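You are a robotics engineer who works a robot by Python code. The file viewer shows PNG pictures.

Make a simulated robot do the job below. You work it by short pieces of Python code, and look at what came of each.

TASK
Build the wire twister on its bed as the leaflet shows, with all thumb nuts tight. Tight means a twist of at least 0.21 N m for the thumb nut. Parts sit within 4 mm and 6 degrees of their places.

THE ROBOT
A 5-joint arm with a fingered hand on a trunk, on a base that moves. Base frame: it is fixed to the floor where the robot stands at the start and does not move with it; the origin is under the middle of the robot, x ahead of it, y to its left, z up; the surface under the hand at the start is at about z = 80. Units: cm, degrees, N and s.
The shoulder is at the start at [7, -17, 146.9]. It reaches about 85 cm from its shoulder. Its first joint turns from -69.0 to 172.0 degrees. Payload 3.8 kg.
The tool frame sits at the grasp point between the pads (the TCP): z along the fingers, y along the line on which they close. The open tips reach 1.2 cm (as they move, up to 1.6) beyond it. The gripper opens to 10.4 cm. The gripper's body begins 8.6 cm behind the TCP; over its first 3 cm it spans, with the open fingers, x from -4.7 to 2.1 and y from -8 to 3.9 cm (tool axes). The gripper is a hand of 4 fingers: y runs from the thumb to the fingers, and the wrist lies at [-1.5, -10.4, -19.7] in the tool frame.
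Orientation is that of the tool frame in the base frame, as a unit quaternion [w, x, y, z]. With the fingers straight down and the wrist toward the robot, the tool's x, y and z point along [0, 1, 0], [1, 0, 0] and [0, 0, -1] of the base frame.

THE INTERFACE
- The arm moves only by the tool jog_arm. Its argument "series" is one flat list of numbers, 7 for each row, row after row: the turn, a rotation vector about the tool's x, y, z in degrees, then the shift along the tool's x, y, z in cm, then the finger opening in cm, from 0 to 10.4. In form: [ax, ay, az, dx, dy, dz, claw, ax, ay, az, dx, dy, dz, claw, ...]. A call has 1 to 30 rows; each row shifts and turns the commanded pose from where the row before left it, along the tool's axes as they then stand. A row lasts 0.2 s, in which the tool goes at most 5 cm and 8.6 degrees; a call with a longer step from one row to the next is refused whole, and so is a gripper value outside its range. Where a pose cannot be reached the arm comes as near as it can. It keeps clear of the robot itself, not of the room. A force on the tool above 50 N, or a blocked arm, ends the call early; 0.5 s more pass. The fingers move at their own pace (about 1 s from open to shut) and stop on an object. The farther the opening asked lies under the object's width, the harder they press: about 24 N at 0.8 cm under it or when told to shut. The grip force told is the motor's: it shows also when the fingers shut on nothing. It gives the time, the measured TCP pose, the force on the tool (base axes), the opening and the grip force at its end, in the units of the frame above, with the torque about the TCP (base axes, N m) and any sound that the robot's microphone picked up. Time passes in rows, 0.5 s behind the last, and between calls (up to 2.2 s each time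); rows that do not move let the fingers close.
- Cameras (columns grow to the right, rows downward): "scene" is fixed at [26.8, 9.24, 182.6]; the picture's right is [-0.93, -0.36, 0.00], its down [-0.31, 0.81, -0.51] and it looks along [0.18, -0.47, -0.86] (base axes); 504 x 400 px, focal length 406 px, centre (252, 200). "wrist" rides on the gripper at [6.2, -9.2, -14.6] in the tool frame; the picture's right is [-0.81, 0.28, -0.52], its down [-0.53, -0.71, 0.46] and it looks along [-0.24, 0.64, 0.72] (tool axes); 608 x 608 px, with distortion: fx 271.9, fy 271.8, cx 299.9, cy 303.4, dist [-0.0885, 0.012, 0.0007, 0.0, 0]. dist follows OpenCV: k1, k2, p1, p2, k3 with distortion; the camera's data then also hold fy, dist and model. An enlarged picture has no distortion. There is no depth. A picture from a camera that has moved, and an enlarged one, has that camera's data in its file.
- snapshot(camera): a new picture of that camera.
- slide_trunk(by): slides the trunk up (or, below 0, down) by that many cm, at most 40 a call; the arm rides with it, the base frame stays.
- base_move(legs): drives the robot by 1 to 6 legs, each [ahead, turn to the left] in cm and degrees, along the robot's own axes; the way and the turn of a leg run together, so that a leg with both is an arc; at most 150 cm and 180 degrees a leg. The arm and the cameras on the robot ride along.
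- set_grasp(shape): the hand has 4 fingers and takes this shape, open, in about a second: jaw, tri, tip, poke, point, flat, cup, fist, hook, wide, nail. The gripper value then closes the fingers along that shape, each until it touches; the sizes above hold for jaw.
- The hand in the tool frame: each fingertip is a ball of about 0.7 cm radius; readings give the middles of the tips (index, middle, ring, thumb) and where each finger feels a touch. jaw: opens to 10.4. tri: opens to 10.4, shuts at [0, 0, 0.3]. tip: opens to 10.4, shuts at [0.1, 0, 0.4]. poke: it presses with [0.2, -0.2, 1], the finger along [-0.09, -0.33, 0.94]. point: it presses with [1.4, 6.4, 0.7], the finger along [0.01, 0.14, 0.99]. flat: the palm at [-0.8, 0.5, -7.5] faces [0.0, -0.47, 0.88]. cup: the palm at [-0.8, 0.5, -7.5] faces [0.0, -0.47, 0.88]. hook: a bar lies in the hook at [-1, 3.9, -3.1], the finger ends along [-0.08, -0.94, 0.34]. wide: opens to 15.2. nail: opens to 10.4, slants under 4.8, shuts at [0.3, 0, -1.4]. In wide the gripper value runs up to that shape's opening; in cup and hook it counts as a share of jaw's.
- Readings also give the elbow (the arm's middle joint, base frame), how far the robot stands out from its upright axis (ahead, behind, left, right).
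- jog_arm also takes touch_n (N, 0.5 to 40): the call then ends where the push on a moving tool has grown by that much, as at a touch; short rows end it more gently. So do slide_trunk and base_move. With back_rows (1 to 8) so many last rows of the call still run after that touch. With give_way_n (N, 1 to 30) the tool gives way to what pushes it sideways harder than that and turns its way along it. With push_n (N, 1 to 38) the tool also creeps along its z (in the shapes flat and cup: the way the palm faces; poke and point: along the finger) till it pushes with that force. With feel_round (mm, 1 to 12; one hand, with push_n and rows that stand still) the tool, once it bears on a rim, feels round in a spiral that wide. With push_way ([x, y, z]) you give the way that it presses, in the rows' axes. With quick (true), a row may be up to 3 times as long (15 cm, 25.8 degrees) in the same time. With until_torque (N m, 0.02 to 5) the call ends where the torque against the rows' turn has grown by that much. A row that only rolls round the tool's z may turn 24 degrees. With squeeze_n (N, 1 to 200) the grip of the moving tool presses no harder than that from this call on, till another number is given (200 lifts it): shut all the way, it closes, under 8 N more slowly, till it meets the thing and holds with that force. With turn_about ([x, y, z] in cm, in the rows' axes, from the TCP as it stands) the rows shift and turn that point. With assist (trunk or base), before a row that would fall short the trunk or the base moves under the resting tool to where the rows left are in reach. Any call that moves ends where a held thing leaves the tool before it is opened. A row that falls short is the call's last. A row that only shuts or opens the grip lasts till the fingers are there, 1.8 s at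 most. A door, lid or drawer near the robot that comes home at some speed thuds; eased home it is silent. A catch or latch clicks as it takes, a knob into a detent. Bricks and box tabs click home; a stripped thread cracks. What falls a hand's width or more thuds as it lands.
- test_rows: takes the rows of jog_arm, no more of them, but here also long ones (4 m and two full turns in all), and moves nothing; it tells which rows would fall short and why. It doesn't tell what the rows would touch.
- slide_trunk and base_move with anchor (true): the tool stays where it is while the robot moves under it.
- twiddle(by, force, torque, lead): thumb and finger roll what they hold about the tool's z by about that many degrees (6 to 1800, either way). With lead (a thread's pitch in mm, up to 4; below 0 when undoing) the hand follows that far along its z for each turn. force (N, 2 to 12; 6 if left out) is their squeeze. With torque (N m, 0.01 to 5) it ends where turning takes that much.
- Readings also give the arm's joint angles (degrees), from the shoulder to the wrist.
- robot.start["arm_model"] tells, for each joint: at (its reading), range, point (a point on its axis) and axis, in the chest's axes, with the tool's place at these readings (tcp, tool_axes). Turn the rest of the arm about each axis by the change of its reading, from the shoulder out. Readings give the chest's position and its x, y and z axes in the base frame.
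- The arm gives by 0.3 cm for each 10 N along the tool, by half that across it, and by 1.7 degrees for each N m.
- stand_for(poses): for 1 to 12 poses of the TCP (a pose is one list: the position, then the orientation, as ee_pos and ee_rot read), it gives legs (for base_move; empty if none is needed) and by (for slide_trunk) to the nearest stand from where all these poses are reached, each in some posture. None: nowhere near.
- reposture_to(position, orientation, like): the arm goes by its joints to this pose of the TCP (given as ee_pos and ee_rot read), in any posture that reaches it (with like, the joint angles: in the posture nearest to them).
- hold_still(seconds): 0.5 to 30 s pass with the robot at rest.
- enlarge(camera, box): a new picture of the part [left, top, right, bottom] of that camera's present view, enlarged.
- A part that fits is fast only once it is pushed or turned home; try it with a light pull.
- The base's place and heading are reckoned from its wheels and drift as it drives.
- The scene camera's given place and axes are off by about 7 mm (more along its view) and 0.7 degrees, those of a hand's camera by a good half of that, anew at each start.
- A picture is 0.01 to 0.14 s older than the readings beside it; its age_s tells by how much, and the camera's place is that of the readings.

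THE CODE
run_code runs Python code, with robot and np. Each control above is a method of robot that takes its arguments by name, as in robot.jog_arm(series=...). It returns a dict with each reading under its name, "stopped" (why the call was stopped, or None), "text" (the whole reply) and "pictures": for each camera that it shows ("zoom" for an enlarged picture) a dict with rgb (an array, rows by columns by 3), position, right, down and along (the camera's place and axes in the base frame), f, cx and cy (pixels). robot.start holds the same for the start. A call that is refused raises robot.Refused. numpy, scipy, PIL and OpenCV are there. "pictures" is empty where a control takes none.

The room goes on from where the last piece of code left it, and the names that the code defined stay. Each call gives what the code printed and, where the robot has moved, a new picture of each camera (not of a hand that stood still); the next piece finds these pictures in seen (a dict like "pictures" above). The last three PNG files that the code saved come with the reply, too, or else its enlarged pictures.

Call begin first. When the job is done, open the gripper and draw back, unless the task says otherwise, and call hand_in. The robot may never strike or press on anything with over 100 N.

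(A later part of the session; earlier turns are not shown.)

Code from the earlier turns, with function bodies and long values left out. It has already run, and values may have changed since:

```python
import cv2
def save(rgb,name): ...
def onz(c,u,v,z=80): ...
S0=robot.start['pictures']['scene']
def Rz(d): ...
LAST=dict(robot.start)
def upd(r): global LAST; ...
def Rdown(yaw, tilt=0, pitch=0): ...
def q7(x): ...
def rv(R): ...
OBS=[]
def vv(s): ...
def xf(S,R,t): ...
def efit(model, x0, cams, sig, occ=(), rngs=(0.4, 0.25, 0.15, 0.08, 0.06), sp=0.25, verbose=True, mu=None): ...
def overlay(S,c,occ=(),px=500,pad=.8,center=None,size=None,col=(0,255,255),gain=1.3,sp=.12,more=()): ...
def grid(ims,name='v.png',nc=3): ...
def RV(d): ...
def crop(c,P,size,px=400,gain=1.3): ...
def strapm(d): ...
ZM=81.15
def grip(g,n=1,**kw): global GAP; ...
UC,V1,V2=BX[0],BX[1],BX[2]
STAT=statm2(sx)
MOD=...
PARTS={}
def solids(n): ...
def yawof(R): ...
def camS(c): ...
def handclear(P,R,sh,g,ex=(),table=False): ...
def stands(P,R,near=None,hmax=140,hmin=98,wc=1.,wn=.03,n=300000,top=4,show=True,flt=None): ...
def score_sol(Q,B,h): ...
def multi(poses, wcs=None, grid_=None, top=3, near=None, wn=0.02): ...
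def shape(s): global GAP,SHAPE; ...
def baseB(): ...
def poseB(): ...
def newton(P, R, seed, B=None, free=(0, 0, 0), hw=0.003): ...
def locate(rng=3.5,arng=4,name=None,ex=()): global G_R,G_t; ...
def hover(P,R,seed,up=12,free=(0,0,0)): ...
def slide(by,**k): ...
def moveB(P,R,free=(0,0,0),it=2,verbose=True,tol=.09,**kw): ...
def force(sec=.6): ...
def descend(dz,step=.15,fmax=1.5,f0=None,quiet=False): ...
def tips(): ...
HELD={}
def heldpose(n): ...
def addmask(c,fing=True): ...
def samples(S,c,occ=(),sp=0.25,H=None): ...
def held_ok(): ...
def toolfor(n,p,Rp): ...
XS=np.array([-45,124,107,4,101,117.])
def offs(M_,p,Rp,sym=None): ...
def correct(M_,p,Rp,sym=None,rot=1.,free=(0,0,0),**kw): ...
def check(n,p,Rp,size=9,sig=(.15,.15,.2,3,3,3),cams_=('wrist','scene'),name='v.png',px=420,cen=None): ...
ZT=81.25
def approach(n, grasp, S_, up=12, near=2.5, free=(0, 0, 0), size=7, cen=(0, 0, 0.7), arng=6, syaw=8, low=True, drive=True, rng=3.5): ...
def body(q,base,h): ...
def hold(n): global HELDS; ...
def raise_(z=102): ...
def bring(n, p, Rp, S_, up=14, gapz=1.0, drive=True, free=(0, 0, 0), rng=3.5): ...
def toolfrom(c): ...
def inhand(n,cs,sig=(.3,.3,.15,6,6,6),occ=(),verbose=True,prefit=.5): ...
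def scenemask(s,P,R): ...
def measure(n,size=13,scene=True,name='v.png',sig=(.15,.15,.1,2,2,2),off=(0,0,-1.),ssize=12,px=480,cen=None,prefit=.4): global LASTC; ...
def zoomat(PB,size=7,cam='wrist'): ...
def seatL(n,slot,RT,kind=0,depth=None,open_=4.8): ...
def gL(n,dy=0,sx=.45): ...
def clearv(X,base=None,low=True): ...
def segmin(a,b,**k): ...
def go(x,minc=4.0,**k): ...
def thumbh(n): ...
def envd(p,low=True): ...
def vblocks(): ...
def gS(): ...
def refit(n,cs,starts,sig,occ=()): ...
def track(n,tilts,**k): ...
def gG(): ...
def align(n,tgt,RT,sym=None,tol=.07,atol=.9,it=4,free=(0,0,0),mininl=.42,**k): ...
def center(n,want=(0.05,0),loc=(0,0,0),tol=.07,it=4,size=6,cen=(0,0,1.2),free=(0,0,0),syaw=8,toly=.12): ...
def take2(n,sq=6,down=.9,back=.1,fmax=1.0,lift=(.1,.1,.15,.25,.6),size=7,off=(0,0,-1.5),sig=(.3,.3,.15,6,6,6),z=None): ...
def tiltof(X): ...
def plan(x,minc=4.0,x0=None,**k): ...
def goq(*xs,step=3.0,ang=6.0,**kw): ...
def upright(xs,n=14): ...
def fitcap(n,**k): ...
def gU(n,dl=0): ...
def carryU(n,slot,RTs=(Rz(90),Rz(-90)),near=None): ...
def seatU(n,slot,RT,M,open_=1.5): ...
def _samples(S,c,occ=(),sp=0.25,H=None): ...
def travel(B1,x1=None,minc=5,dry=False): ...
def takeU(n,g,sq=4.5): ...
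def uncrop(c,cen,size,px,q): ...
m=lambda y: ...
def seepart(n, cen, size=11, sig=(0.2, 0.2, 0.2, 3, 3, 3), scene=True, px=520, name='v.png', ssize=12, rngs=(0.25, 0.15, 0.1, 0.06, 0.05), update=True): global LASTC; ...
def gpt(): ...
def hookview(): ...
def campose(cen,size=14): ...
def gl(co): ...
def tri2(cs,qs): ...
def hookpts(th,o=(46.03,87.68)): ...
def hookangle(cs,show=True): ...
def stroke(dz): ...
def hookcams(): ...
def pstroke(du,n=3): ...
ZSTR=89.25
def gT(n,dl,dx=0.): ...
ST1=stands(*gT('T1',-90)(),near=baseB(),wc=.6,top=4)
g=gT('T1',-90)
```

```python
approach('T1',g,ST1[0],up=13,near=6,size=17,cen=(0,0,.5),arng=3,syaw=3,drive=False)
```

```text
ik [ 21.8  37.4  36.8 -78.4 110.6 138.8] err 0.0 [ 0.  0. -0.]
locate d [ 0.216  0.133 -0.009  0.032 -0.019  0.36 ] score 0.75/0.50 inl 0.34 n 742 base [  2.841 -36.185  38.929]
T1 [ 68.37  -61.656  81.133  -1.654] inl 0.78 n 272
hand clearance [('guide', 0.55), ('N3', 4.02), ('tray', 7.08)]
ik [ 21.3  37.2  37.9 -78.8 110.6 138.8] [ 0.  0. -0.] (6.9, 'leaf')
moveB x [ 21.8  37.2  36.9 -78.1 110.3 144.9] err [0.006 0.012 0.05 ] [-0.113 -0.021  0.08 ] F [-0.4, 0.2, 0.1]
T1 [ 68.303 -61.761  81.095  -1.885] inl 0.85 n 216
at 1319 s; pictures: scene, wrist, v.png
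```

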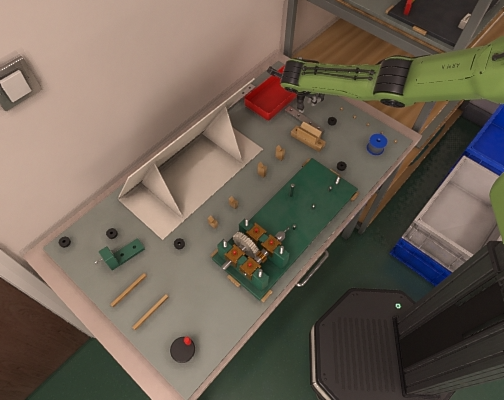

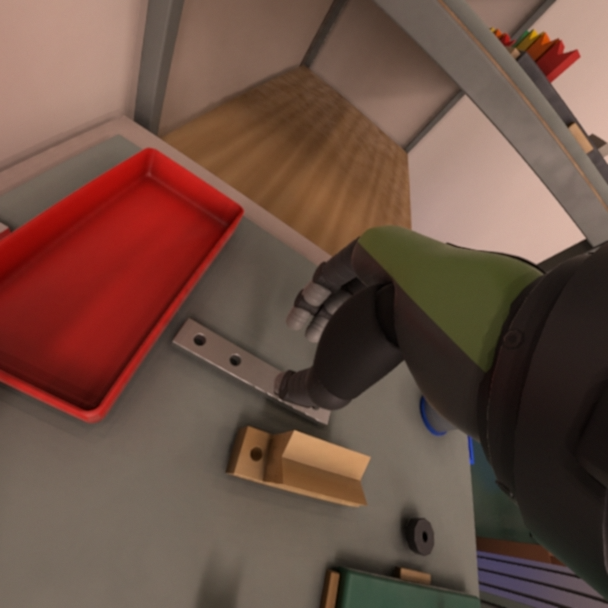

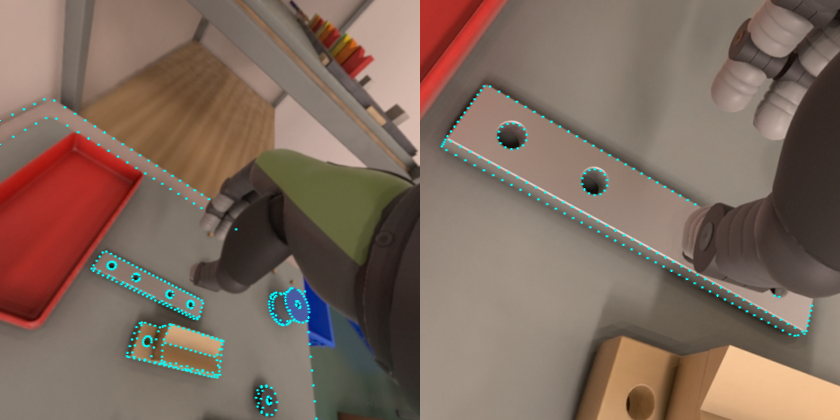

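```python
moveB(g()[0]+[0,0,4],g()[1],it=1);slide(-2.6)
t=center('T1',want=(-.03,-.03),size=17,cen=(0,0,.5),tol=.07,toly=.1,syaw=3)
a=PARTS['T1'];pe=a['p']+a['R']@[6,0,.4];c=zoomat(pe,5)
print(yawof(poseB()[1]@np.diag([1,-1,-1.])),yawof(a['R']),np.degrees(rv(g()[1]@poseB()[1].T)))
grid([crop(c,pe,5,600),overlay(solids('T1'),c,center=pe,size=5,px=600,sp=.2)])
```

```text
moveB x [ 21.6  37.4  37.5 -78.6 110.3 142.8] err [-0.219 -0.052 -0.13 ] [ 0.    -0.    -0.151] F [0.5, 0.1, 0.4]
in tool [-0.04  0.05  2.79] inl 0.92
-1.7337956357783766 -1.8089489094227644 [-0.113 -0.021 -0.075]
at 1322 s; pictures: scene, wrist, v.png
```

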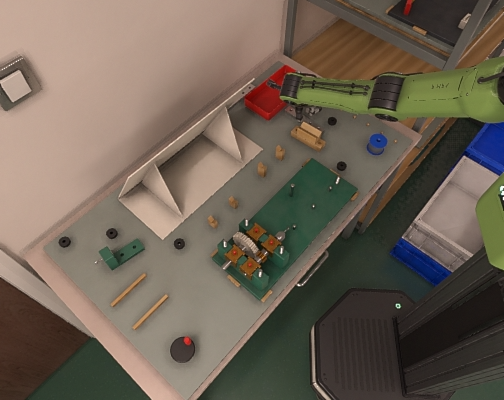

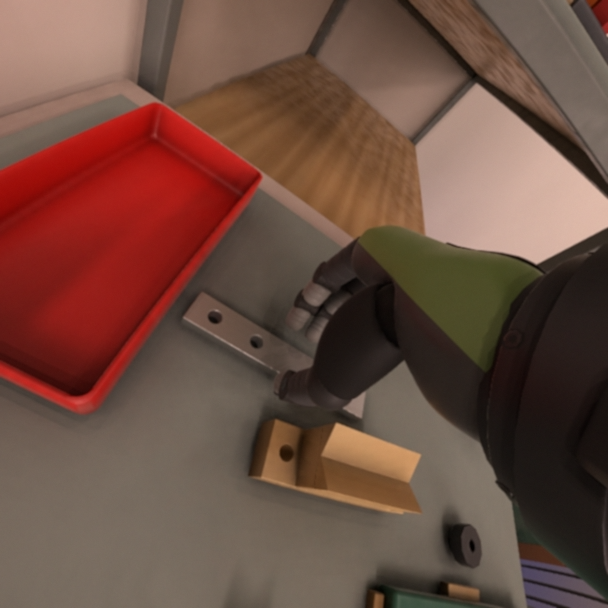

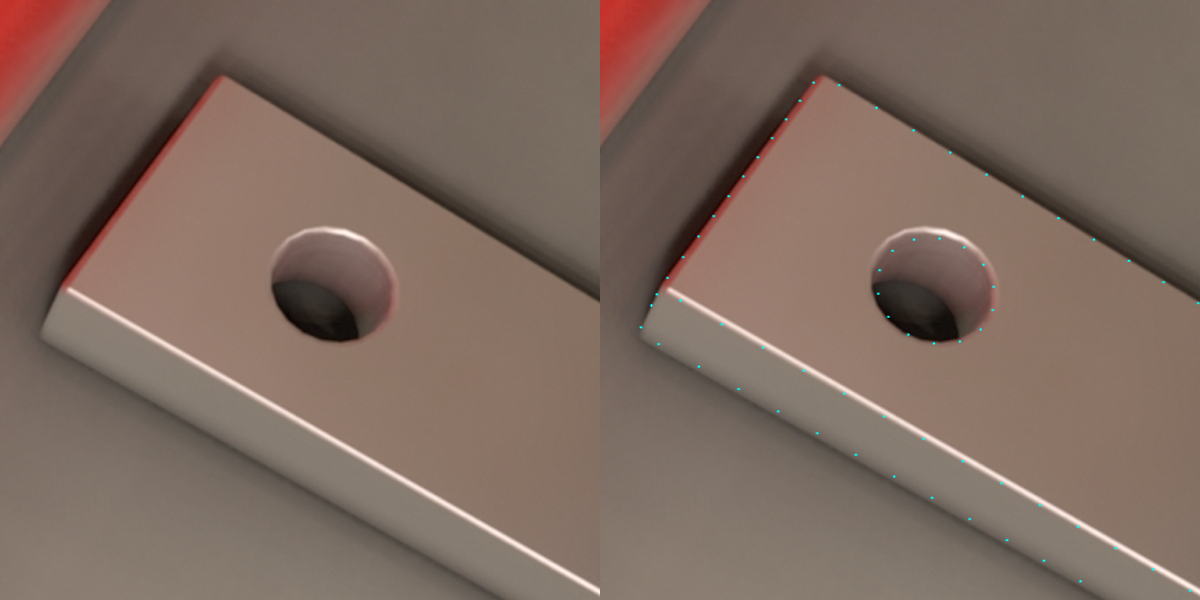

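```python
f0=force(1);slide(-(t[2]-1.65));descend(.7,.07,1.6,f0);print(tips())
grip(0.,1,squeeze_n=8);r=grip(0.,3);print('closed',r['finger_gap'],r['grip_force'],tips(),force()-f0)
Pn,Rn=poseB();a=PARTS['T1'];HELD['T1']=(Rn.T@(a['p']-Pn),Rn.T@a['R']);print(HELD['T1'][0])
for s_ in (.1,.1,.15,.2): slide(s_)
a['on']=False
def seeheld(n,size=17,sig=(.3,.3,.3,5,5,5),off=(0,0,-1),name='v.png'):
    Pn,Rn=poseB();c=zoomat(Pn+off,size);S=inhand(n,[c],sig=sig,prefit=.3);print('   tilt',np.degrees(np.cross([0,0,1],heldpose(n)[1][:,2])).round(1),'gap',LAST['finger_gap'],tips()[1:])
    if name: grid([overlay(S,c,px=600,sp=.2,center=Pn+off,size=size),crop(c,Pn+off,size*.45,600)],name)
print(force(1.5)-f0);seeheld('T1')
print(force(20)-f0);seeheld('T1')
```

```text
82.72:(0.5 0.3 -0.4) 82.72:(-0.4 0.2 -0.3) 82.59:(0.2 0.6 0.3) 82.58:(-0.4 0.2 -0.4) 82.51:(-0.1 -0.1 0.1) 82.44:(-0.1 0.1 0.6) 82.52:(-0.5 -0.3 3.6)
['fingertips: [[0.78, 2.29, 0.42], [-0.82, 2.26, 0.42], [-2.5, -0.71, -5.52], [-0.02, -2.29, 0.32]]', 'touch: [-, -, -, [0.24, -2.73, 1.21]]']
closed 2.02 7.8 ['fingertips: [[0.87, 1.63, 0.47], [-0.85, 1.71, 0.32], [-2.47, -0.46, -6.5], [-0.03, -1.83, 0.34]]', 'touch: [[0.85, 1.14, 0.47], [-0.8, 1.17, 0.45], -, [0.13, -1.61, 0.6]]'] [-0.092  1.512  3.49 ]
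[0.07  0.198 1.144]
[ 0.143  0.201 -0.85 ]
inhand [ 0.04 -0.19  0.94] d [-0.03 -0.39 -0.2   1.3   1.29 -0.1 ] inl 0.72 n 222
   tilt [ 0.9 -1.2  0. ] gap 2.01 ['touch: [[0.93, 1.12, 0.32], [-0.83, 1.07, 0.35], -, [0.0, -1.28, 0.29]]']
[-0.007  0.171 -0.75 ]
inhand [-0.1  -0.17  1.02] d [-0.15  0.02  0.08  0.01  1.75 -0.25] inl 0.75 n 221
   tilt [ 0.9 -2.9  0. ] gap 2.06 ['touch: [[0.86, 1.12, 0.28], [-0.82, 1.16, 0.39], -, [-0.05, -1.33, 0.35]]']
at 1358 s; pictures: scene, wrist, v.png
```

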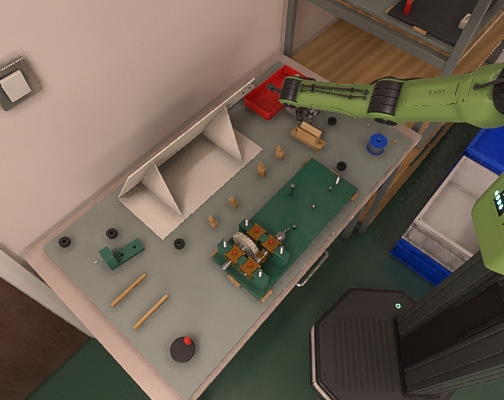

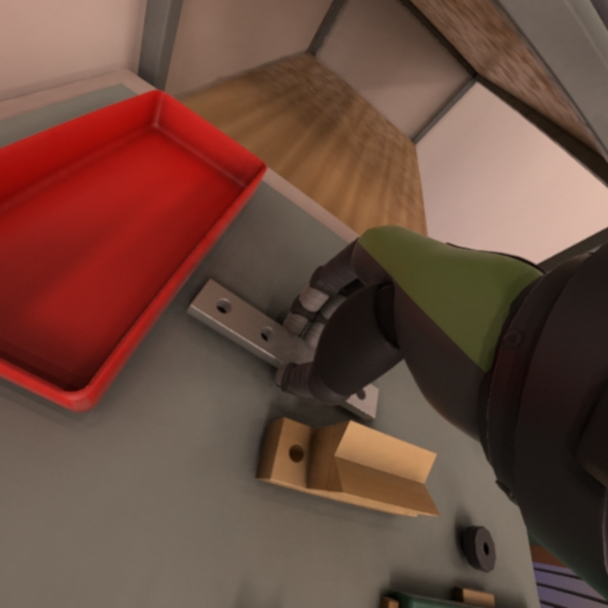

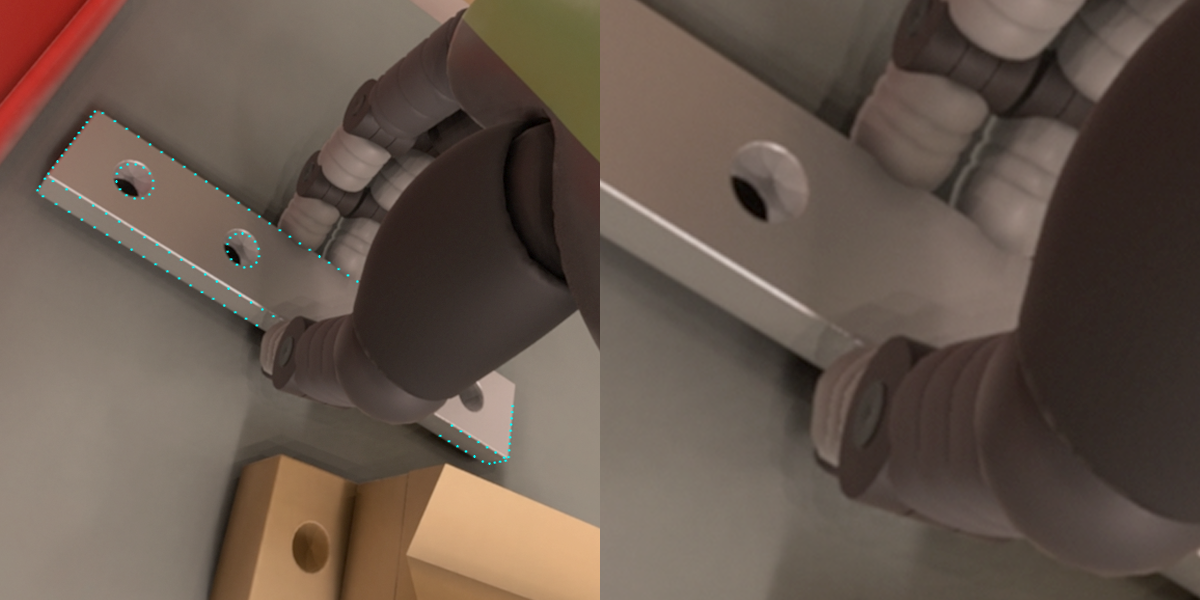

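```python
Pn,Rn=poseB();ca=zoomat(Pn+[0,0,-1],17);force(15);cb=zoomat(Pn+[0,0,-1],17)
P,R=toolfrom(cb);hp0,hR0=HELD['T1']
mm=lambda y:xf(strapm([y[6],y[7],y[8],y[9],y[10]]),R@RV(y[3:6])@hR0,P+R@(hp0+y[:3]))
y=efit(mm,np.r_[np.zeros(6),7.55,1.2,.98,.5,.5],[cb],[.2,.2,.2,3,3,3,.02,.02,.15,.05,.05],rngs=(.15,.1,.06,.05),sp=.08)
print(PARTS['T1']['k'],ca['rgb'].shape,cb['rgb'].shape,ca['cx'],cb['cx'],ca['cy'],cb['cy'])
A=crop(ca,toolfrom(ca)[0]+[0,0,-1],17,600);B=crop(cb,P+[0,0,-1],17,600)
grid([overlay(mm(y),cb,px=600,sp=.15,center=P+[4,0,-1],size=9),np.dstack([A[...,0],B[...,1],B[...,2]])])
print(tips())
```

```text
fit n=255 inl=0.79 x [-0.03   0.068  0.248  0.97  -1.339  0.26   7.542  1.193  0.982  0.516  0.512] sd [0.017 0.051 0.09  1.249 0.509 0.33  0.018 0.016 0.045 0.024 0.023]
T (608, 608, 3) (608, 608, 3) 326.9 326.9 172.5 172.5
['fingertips: [[0.8, 1.61, 0.39], [-0.85, 1.71, 0.32], [-2.44, -0.36, -6.59], [0.01, -1.86, 0.29]]', 'touch: [[0.8, 1.08, 0.35], [-0.88, 1.07, 0.37], -, [0.03, -1.32, 0.24]]']
at 1373 s; pictures: scene, wrist, v.png
```

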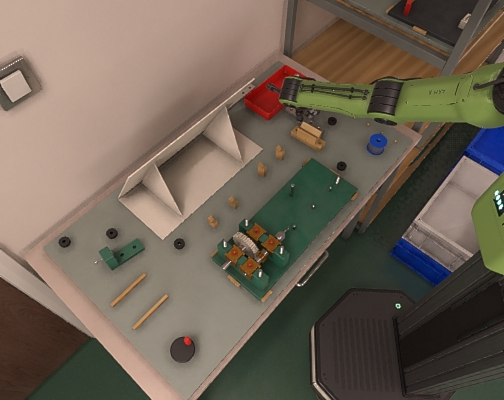

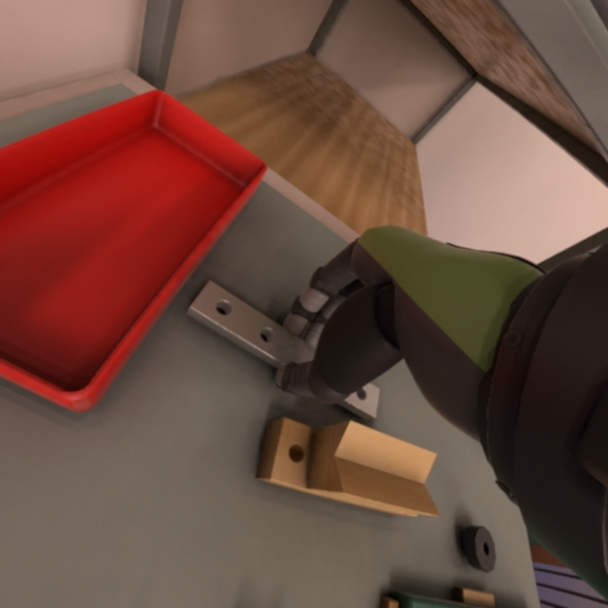

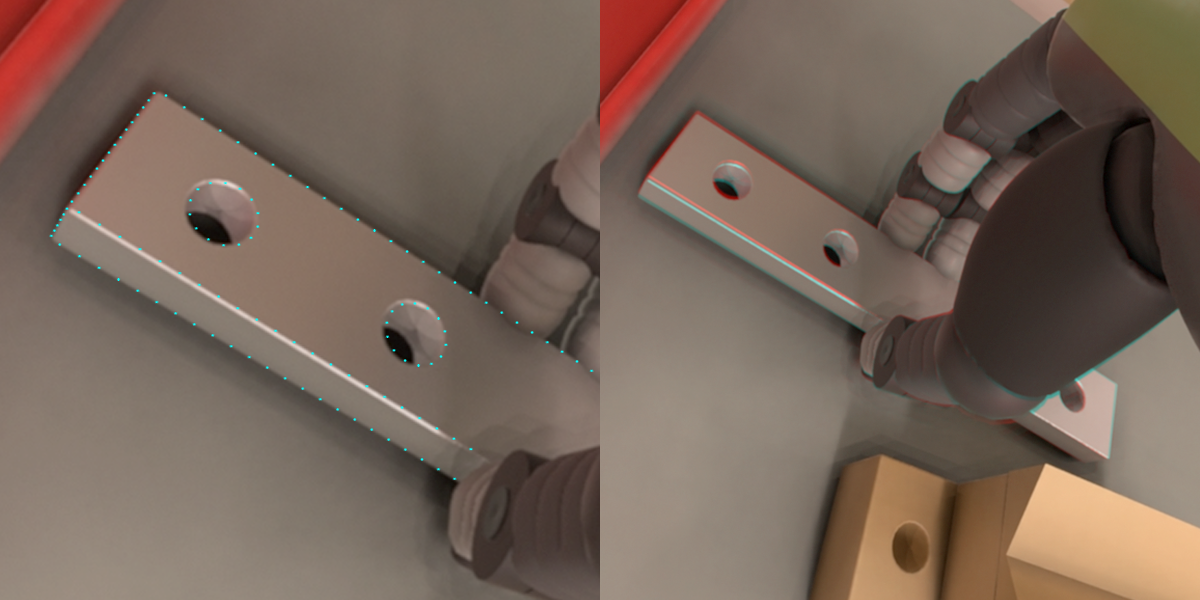

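```python
MOD['T']=strapm([7.545,1.195,.99,.51,.51]);HELD['T1']=(hp0+y[:3],RV(y[3:6])@hR0)
descend(.9,.1,1.5,f0);grip(3.0,4);a=PARTS['T1'];a['on']=True;slide(.3)
t=center('T1',want=(-.03,-.03),size=17,cen=(0,0,.5),tol=.07,toly=.1,syaw=3)
PLR=(np.array([UC,V2,ZSTR+1.22]),Rdown(-90));PLL=(np.array([UC,V1,ZSTR+1.22]),Rdown(90))
multi([[g()],[PLR,PLL]],wcs=[.4,1],top=3)
print(baseB())
```

```text
82.74:(0.2 0.2 -0.8) 82.63:(-0.0 -0.2 -0.7) 82.61:(0.1 0.3 -0.8) 82.39:(-0.2 0.3 -0.6) 82.32:(-0.5 0.4 2.6)
in tool [-0.18  0.15  1.56] inl 0.80
in tool [-0.03 -0.03  1.59] inl 0.78
B [10.   0.5 15. ] tot 13.5
      [ 44.  52.  24. -66.  70. 121.   0.] 5.4
      [-43. 130. 132.   7.  70. 120.   1.] 7.4
B [ 0.  -9.5 30. ] tot 14.3
      [ 48.  59.  20. -74.  74. 116.   0.] 8.6
      [-40. 129. 121.  12.  84. 118.   1.] 5.6
B [ -7.5 -22.   45. ] tot 18.4
      [ 50.  66.  19. -82.  79. 111.   0.] 13.1
      [-40. 129. 107.  16.  95. 116.   1.] 5.4
[  2.702 -36.114  38.929]
at 1383 s; pictures: scene, wrist, 1947_zoom.png, 1950_zoom.png
```

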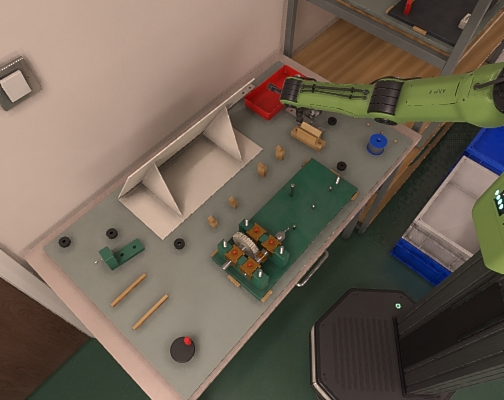

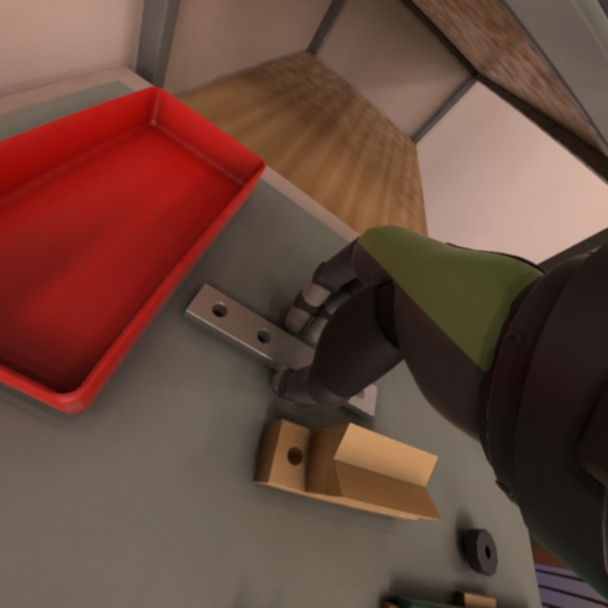

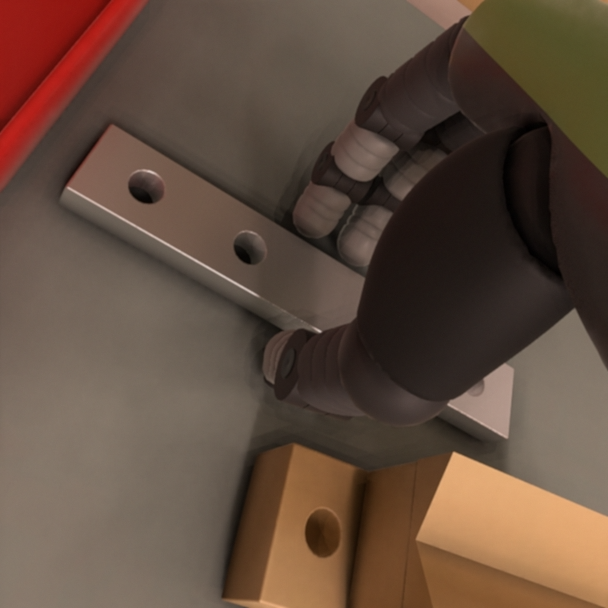

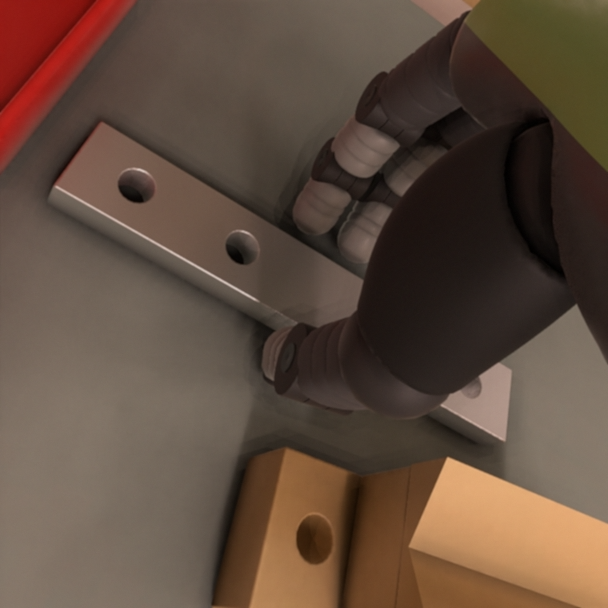

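```python
B0=baseB()
for dth in (0,10,20,30):
    for back in (0,-5):
        B=B0+[back*np.cos(np.radians(B0[2]+dth)),back*np.sin(np.radians(B0[2]+dth)),dth]
        x,ep,er=newton(*PLL,XS,B=B);Q=q7(x)[None];cond,rest,cl=score_sol(Q,B[None],x[5:6]);print(dth,back,B.round(0),x.round(0),round(ep+np.linalg.norm(er),2),cond.round(1),rest.round(1),cl.round(1))
```

```text
0 0 [  3. -36.  39.] [-14. 145. 126.  18. 114. 101.] 15.85 [24.] [105.] [15.1]
0 -5 [ -1. -39.  39.] [-16. 145. 120.  22. 113. 100.] 19.54 [24.] [105.] [15.3]
10 0 [  3. -36.  49.] [-21. 145. 122.  13. 119. 104.] 5.95 [16.7] [105.] [13.3]
10 -5 [ -1. -40.  49.] [-21. 145. 115.  19. 119. 102.] 9.47 [19.3] [105.] [14.5]
20 0 [  3. -36.  59.] [-39. 134. 123.  -7. 111. 117.] 0.0 [4.] [2.2] [12.7]
20 -5 [  0. -40.  59.] [-31. 143. 113.   8. 121. 109.] 0.0 [6.8] [104.5] [12.7]
30 0 [  3. -36.  69.] [-50. 111. 119. -15.  94. 127.] 0.0 [2.7] [1.5] [12.7]
30 -5 [  1. -41.  69.] [-47. 122. 114.  -9. 105. 123.] 0.0 [3.] [0.8] [12.7]
at 1383 s; pictures: none, as the robot has not moved
```

```python
f0=force(1);descend(.6,.07,2.2,f0);print(tips()[1:])
grip(0.,1,squeeze_n=8);r=grip(0.,2);print('closed',r['finger_gap'],r['grip_force'],tips())
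Pn,Rn=poseB();a=PARTS['T1'];HELD['T1']=(np.array([-.03,-.1,1.2]),Rn.T@a['R'])
for s_ in (.15,.25,.6): slide(s_)
a['on']=False;seeheld('T1',name=None);hold('T1')
raise_(101);held_ok()
upd(robot.base_move(legs=[[0,28]]));held_ok()
RT1=Rz(180) if abs(yawof(toolfor('T1',[0,0,0],Rz(180))[1]@np.diag([1,-1,-1.]))-180)<60 or abs(yawof(toolfor('T1',[0,0,0],Rz(180))[1]@np.diag([1,-1,-1.]))+180)<60 else Rz(0)
Pt,Rt=toolfor('T1',[UC,V1,92.7],RT1);print(Rt.round(2))
assert Rt[1,1]>.9
x,y=hover(Pt,Rt,XS,up=7);go(y);held_ok();locate(rng=3.5);seeheld('T1')
```

```text
82.65:(-0.1 -0.1 0.1) 82.49:(-0.1 -0.0 0.3) 82.45:(-0.2 0.1 0.5) 82.39:(-0.4 -0.2 2.1) 82.39:(-0.1 0.1 1.5) 82.41:(-1.4 0.5 3.7)
['touch: [-, -, -, [0.29, -2.59, 1.17]]']
closed 1.93 7.7 ['fingertips: [[0.82, 1.48, 0.27], [-0.92, 1.52, 0.42], [-2.55, -0.75, -6.12], [0.0, -1.92, 0.28]]', 'touch: [[0.84, 1.02, 0.32], [-0.95, 0.98, 0.37], -, [0.1, -1.67, 0.64]]']
inhand [-0.12 -0.12  1.34] d [-0.09 -0.02  0.14 -0.44  2.2   0.96] inl 0.86 n 223
   tilt [-1. -2.  0.] gap 1.95 ['touch: [[0.76, 1.02, 0.29], [-0.77, 0.93, 0.39], -, [0.0, -1.45, 0.32]]']
raised to [ 68.2 -62.  100.9]
gap 1.95 ['touch: [[0.76, 0.98, 0.35], [-0.74, 1.03, 0.41], -, [0.01, -1.46, 0.33]]']
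gap 1.88 ['touch: [[0.85, 1.06, 0.37], [-0.7, 0.99, 0.42], -, [-0.18, -1.4, 0.28]]']
[[-1.   -0.02  0.04]
 [-0.02  1.   -0.01]
 [-0.04 -0.01 -1.  ]]
ik [-48.6 118.2 121.3 -17.   97.8 128.6] err 0.0 [-0. -0. -0.]
upright path: tilt 7 clear -0.6
gap 1.9 ['touch: [[0.99, 1.11, 0.4], [-0.85, 0.97, 0.43], -, [-0.03, -1.47, 0.26]]']
locate d [-0.066 -0.394 -0.041 -0.109  0.017 -0.203] score 0.57/0.34 inl 0.32 n 1384 base [  2.995 -35.727  66.751]
inhand [-0.2  -0.05  1.47] d [-0.08  0.06  0.13  1.29 -1.22  3.43] inl 0.92 n 238
   tilt [-1.7 -1.2  0. ] gap 1.9 ['touch: [[0.88, 1.14, 0.39], [-0.93, 0.95, 0.43], -, [-0.13, -1.41, 0.28]]']
at 1417 s; pictures: scene, wrist, v.png
```

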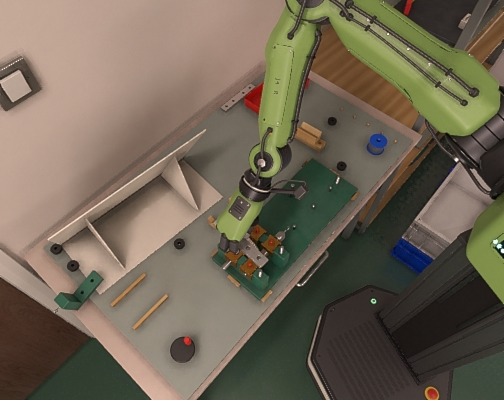

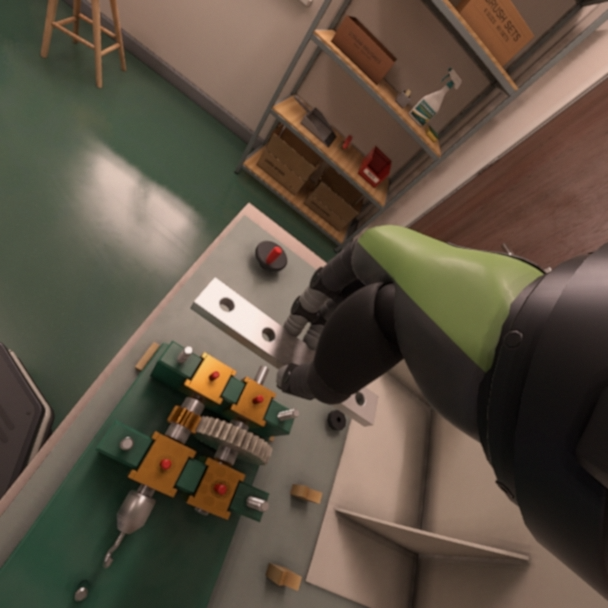

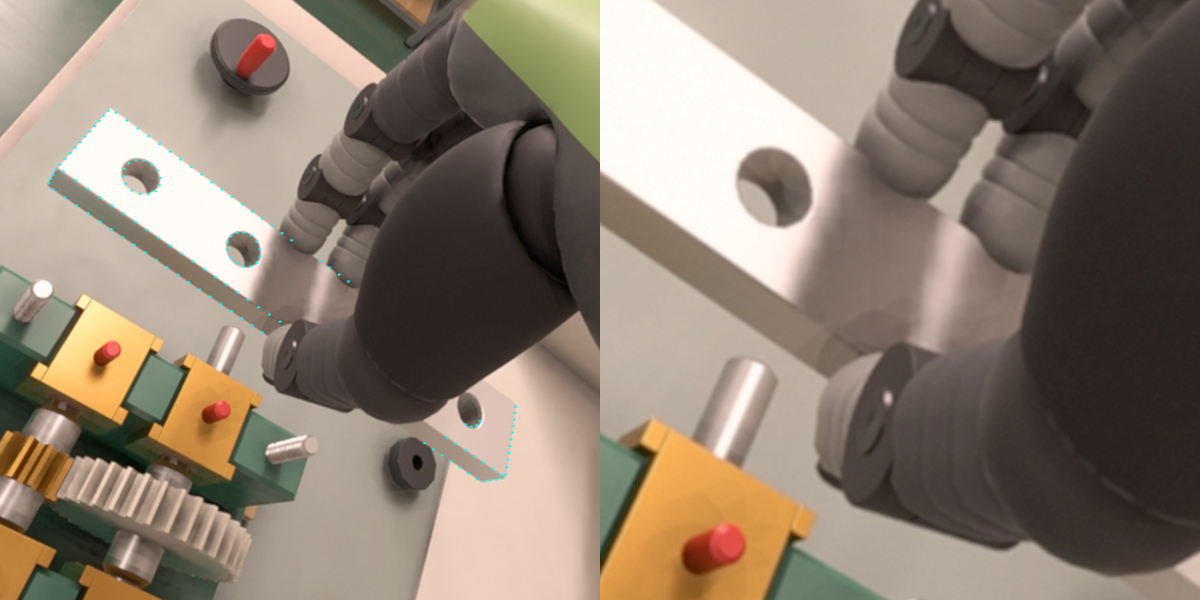

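```python
for n_ in ('tail','N4','N5'): PARTS[n_]['on']=False
KT=dict(size=19,ssize=19,sig=(.2,.2,.2,3,3,3),off=(0,0,-.8),prefit=.3,px=600)
Pt,Rt=toolfor('T1',[UC,V1,92.7],RT1);moveB(Pt+[0,0,2.5],Rt,it=1);slide(-2.3)
M=align('T1',np.array([UC,V1,92.7]),RT1,tol=.07,atol=.7,it=3,**KT)
```

```text
moveB x [-47.7 114.5 120.  -12.6  92.4 131.7] err [-0.123 -0.125  0.002] [-0.261  0.113 -0.127] F [-0.8, 0.2, -1.0]
cam [-0.09 -0.02  0.12 -0.02 -0.01  0.04] inl 0.55 | inhand [-0.2  -0.13  1.37] d [ 0.   -0.08 -0.1   0.61  1.07 -0.6 ] inl 0.74 n 457
   part at [48.686 -9.443 93.103] need dp [-0.102 -0.03  -0.403] drot [ 0.413 -0.918 -0.575]
cam [-0.02  0.04  0.06 -0.04 -0.02  0.09] inl 0.53 | inhand [-0.2  -0.14  1.37] d [-0.   -0.01 -0.    0.5   0.12 -0.09] inl 0.72 n 459
   part at [48.647 -9.488 92.611] need dp [-0.064  0.015  0.089] drot [ 0.409 -0.432  0.093]
at 1422 s; pictures: scene, wrist, v.png
```

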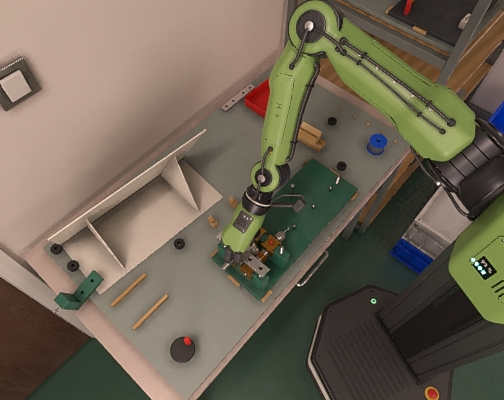

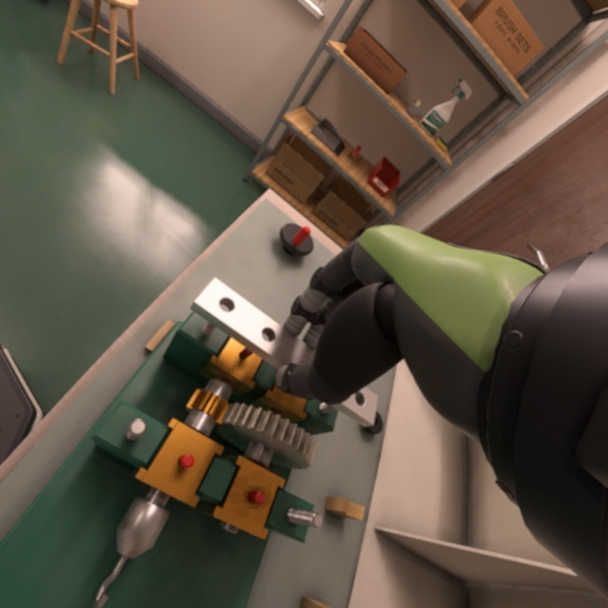

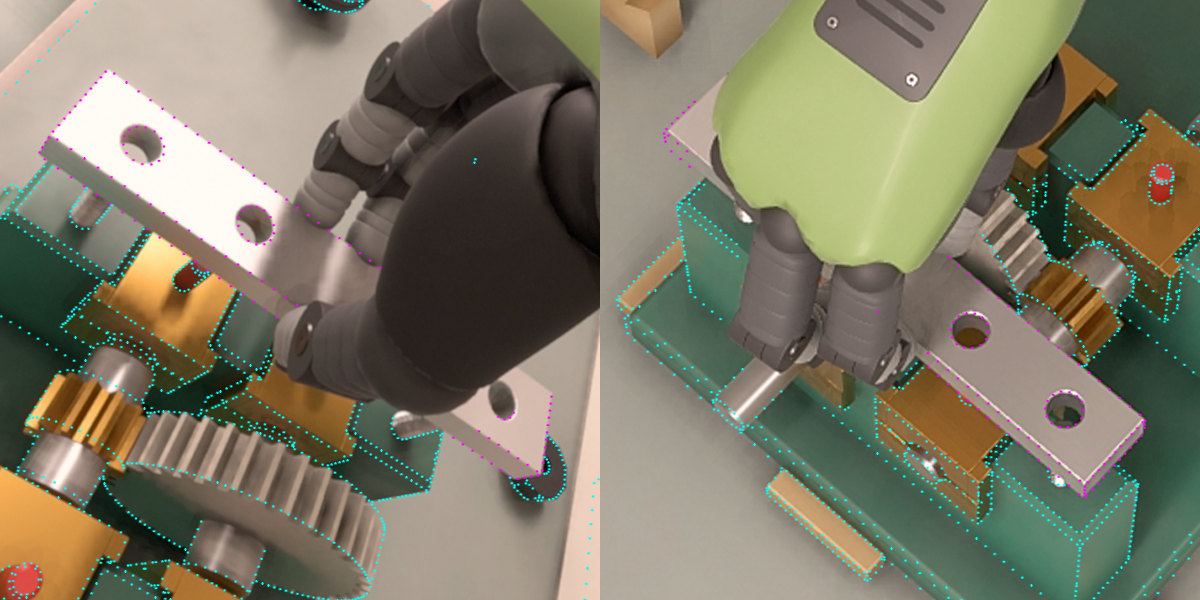

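```python
f0=force(.6);d,f=descend(1.0,.2,1.5,f0)
if d>.95 and f[2]<1.5: d,f=descend(M[0][2]-1.0-ZSTR+.1,.3,1.8,f0)
print(LAST['finger_gap'],tips()[1:])
M=measure('T1',**KT);offs(M,[UC,V1,ZSTR],RT1)
```

```text
93.73:(-0.3 0.4 0.5) 93.66:(-0.4 -0.2 1.0) 93.38:(-0.1 -0.6 0.4) 93.19:(-0.2 -0.2 0.5) 93.05:(0.1 -0.3 0.6)
92.67:(-0.2 0.3 0.3) 92.35:(0.1 0.2 0.7) 92.12:(-0.2 -0.4 0.3) 91.85:(-0.1 0.0 0.3) 91.52:(-0.2 -0.0 -0.3) 91.34:(-0.3 -0.1 0.6) 91.09:(-0.3 0.4 0.4) 90.78:(-0.1 0.2 1.1) 90.78:(0.3 -0.1 1.0)
1.84 ['touch: [[0.93, 1.17, 0.34], [-0.83, 1.03, 0.43], -, [-0.13, -1.44, 0.34]]']
cam [-0.09  0.04  0.16 -0.   -0.08  0.09] inl 0.57 | inhand [-0.16 -0.16  1.37] d [ 0.04 -0.01 -0.    0.33 -0.14 -0.22] inl 0.68 n 431
   part at [48.607 -9.523 89.259] need dp [-0.024  0.05  -0.009] drot [ 0.77  -0.324 -0.112]
at 1438 s; pictures: scene, wrist, v.png
```

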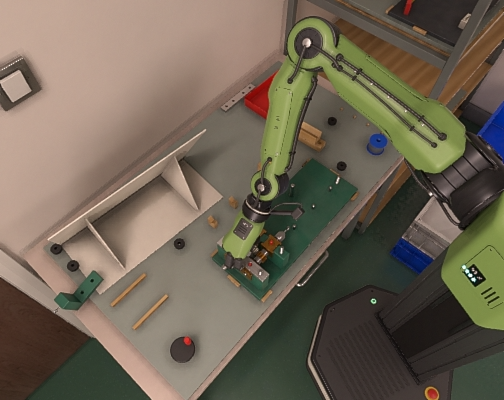

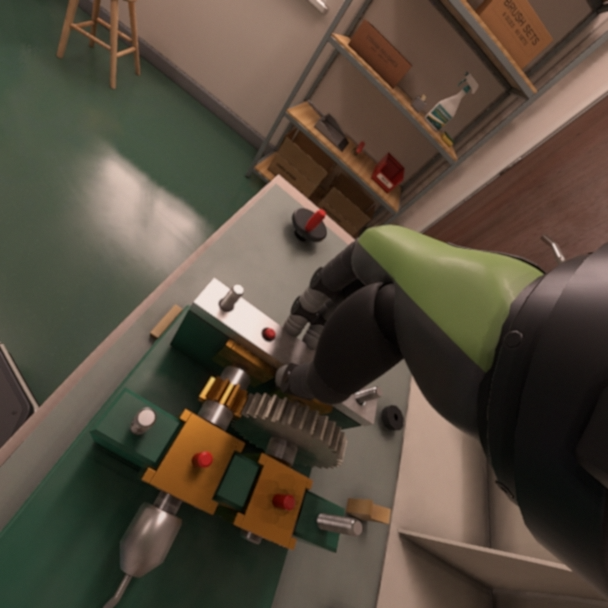

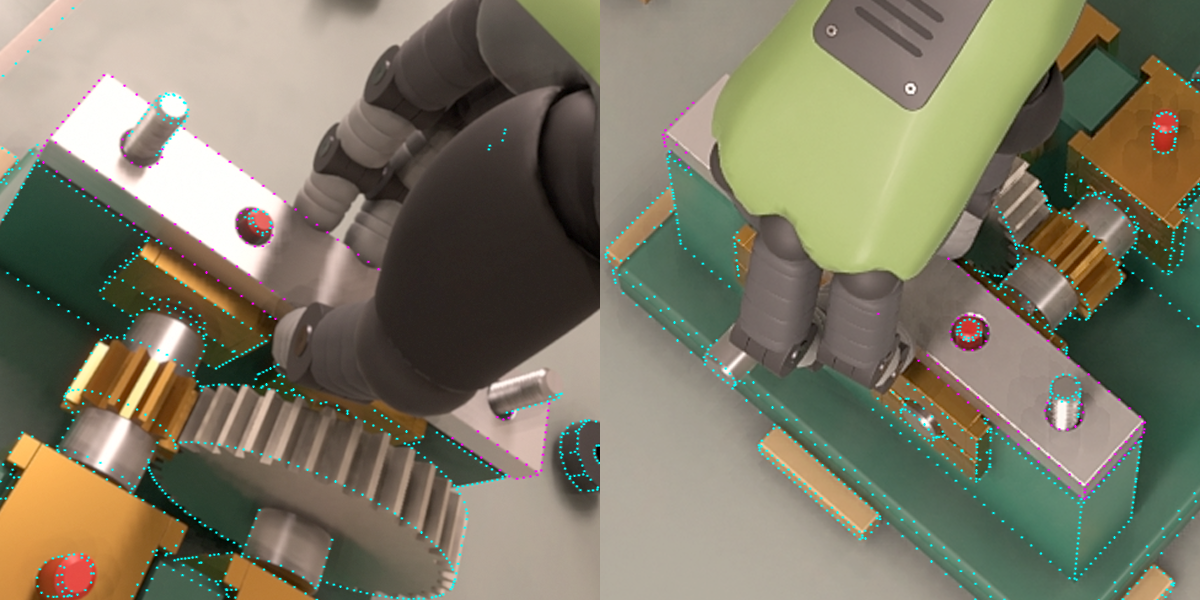

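```python
grip(2.7,4);hold(None);slide(9)
y,ims=check('T1',[UC,V1,ZSTR],RT1,size=17,name='w.png')
z=robot.enlarge(camera='scene',box=[20,200,160,330])['pictures']['zoom'];z2=robot.enlarge(camera='scene',box=[30,100,250,320])['pictures']['zoom']
save(cv2.resize(z['rgb'],None,fx=2,fy=2,interpolation=cv2.INTER_CUBIC),'v.png');save(cv2.resize(z2['rgb'],None,fx=2,fy=2,interpolation=cv2.INTER_CUBIC),'s.png')
```

```text
T1 off its place by [-0.01 -0.04  0.04 -0.83  0.19  0.07] inl 0.68 n 705
at 1441 s; pictures: scene, wrist, w.png, v.png, s.png
```

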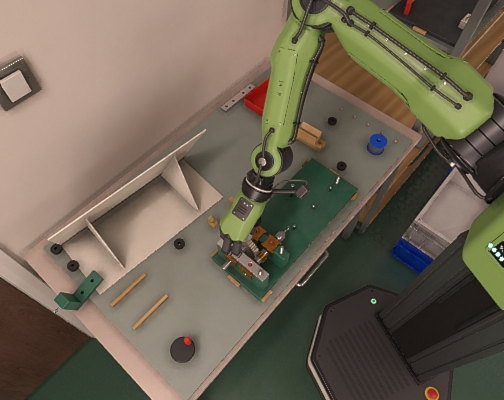

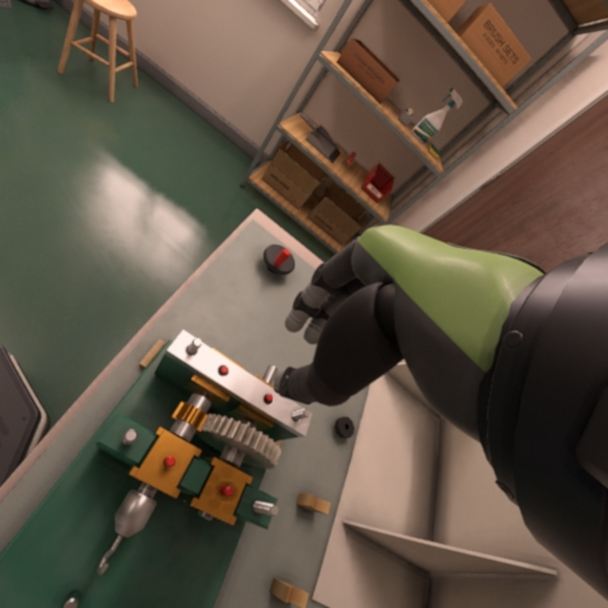

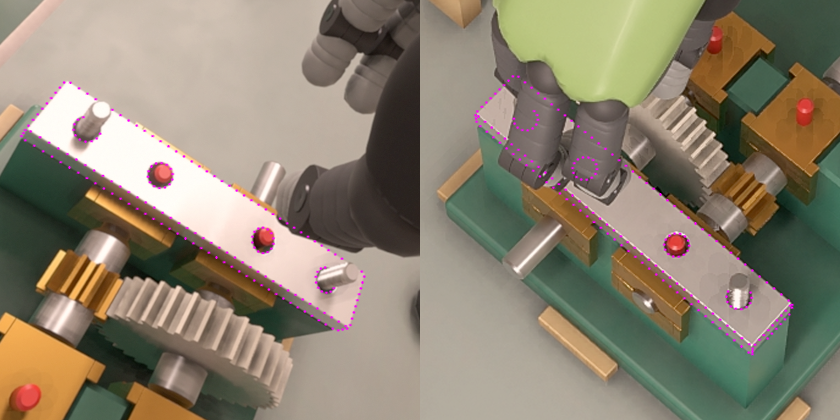

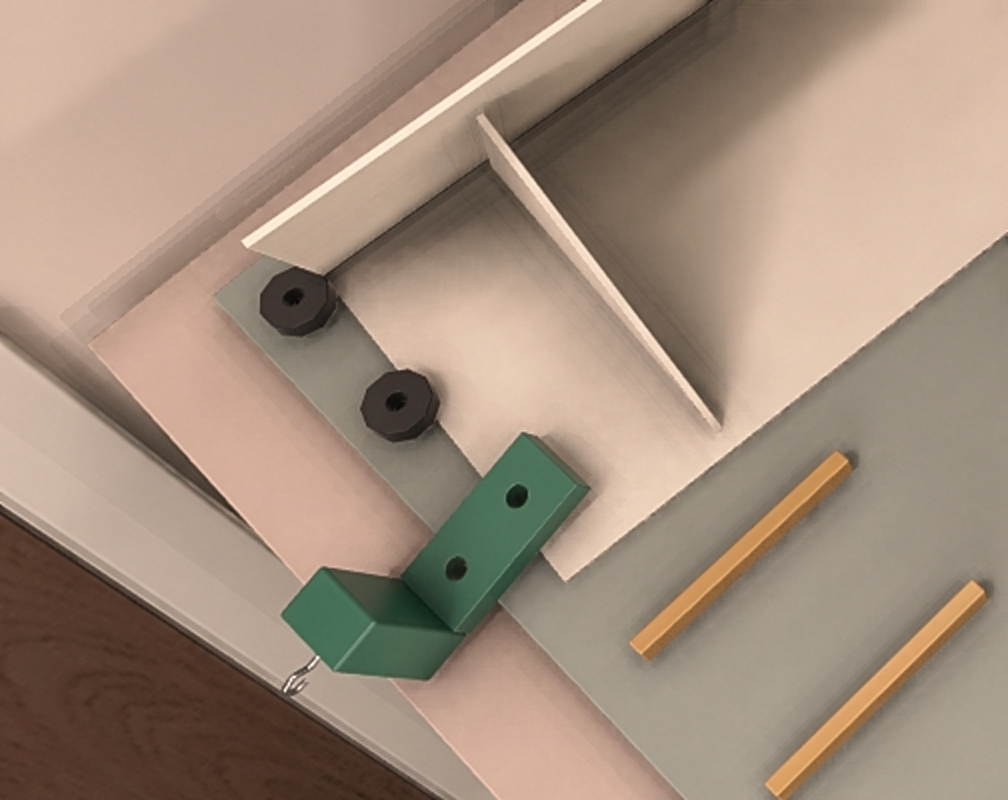

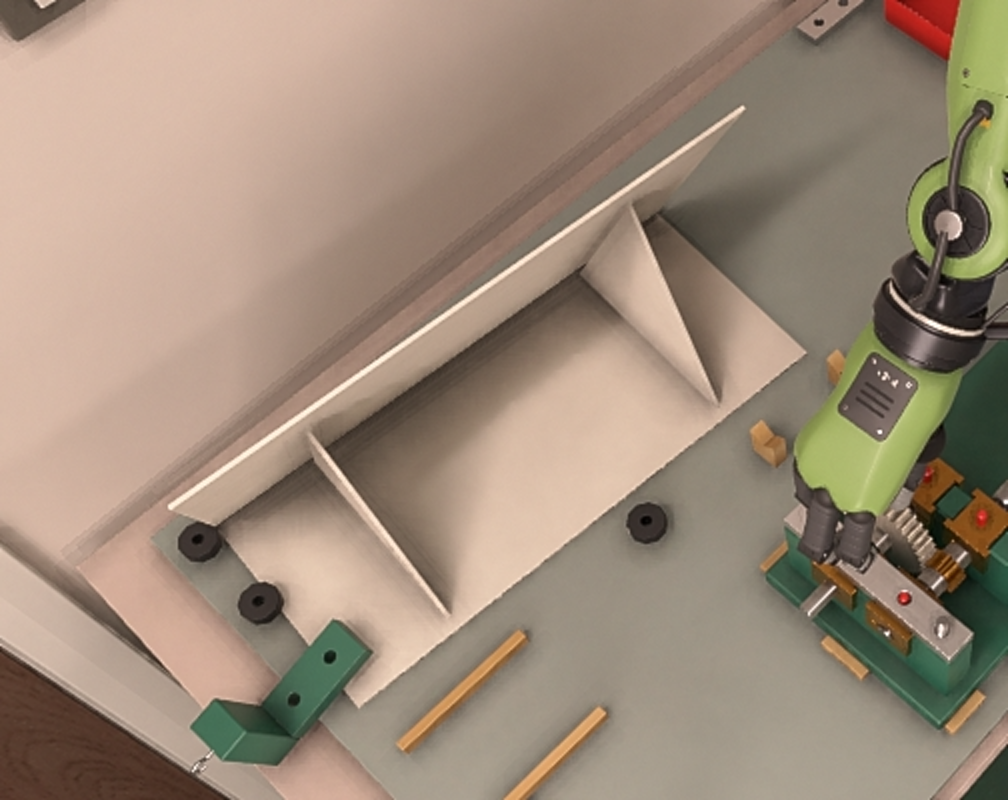

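```python
print([ (vv(s).min(0).round(2),vv(s).max(0).round(2)) for s in STAT[6:]])
cz=camS(z);cz2=camS(z2);print(z['rgb'].shape)
def q2(p): return (np.array(p,float)+.5)/2-.5
for nm,c,p,zz in (('FL',cz,(566,580),ZM+.1),('FR',cz2,(806,353),ZM+.1),('BL',cz,(329,277),ZM+.3),('BR',cz2,(662,213),ZM+.3),('TL',cz,(243,241),107.5),('TR',cz2,(743,107),107.5),('gL',cz,(720,430),ZM+.2),('gR',cz2,(718,404),ZM+.2),('N4',cz,(395,402),ZM+1.6),('N5',cz,(293,297),ZM+1.51),('h1',cz,(516,496),ZM+1.2),('h2',cz,(456,568),ZM+1.1)):
    print(nm,np.round(onz(c,*q2(p),zz),2))
c0=camS(S0)
for nm,p,zz in (('FL',(168,238),ZM+.1),('FR',(262,150),ZM+.1),('TL',(119,197),107.5),('TR',(250,83),107.5)): print('old',nm,np.round(onz(c0,*p,zz),2))
save(cv2.resize(S0['rgb'][60:260,90:290],None,fx=4,fy=4,interpolation=cv2.INTER_CUBIC),'v.png')
```

```text
[(array([57.97,  8.1 , 81.15]), array([58.77, 19.07, 82.22])), (array([66.37,  8.1 , 81.15]), array([67.17, 19.07, 82.22])), (array([ 71.13, -43.8 ,  81.3 ]), array([90.3 , -1.71, 81.3 ])), (array([ 37.56, -78.72,  80.85]), array([93.52, 21.41, 81.15])), (array([ 37.92, -82.24,  78.15]), array([96.3 , 25.72, 80.85])), (array([ 75.12, -43.8 ,  81.5 ]), array([ 90.35,  -1.71, 107.62]))]
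(400, 504, 3)
FL [71.63 19.15 81.25]
FR [ 68.3  -22.62  81.25]
BL [90.26 17.59 81.45]
BR [ 86.87 -24.45  81.45]
TL [ 75.86  18.87 107.5 ]
TR [ 72.49 -22.99 107.5 ]
gL [71.96 10.73 81.35]
gR [ 70.17 -14.6   81.35]
N4 [82.46 19.15 82.75]
N5 [89.81 19.19 82.66]
h1 [75.51 18.3  82.35]
h2 [74.9  21.82 82.25]
old FL [70.44 -3.03 81.25]
old FR [ 71.06 -43.25  81.25]
old TL [ 72.96   2.9  107.5 ]
old TR [ 74.96 -41.76 107.5 ]
at 1441 s; pictures: v.png
```

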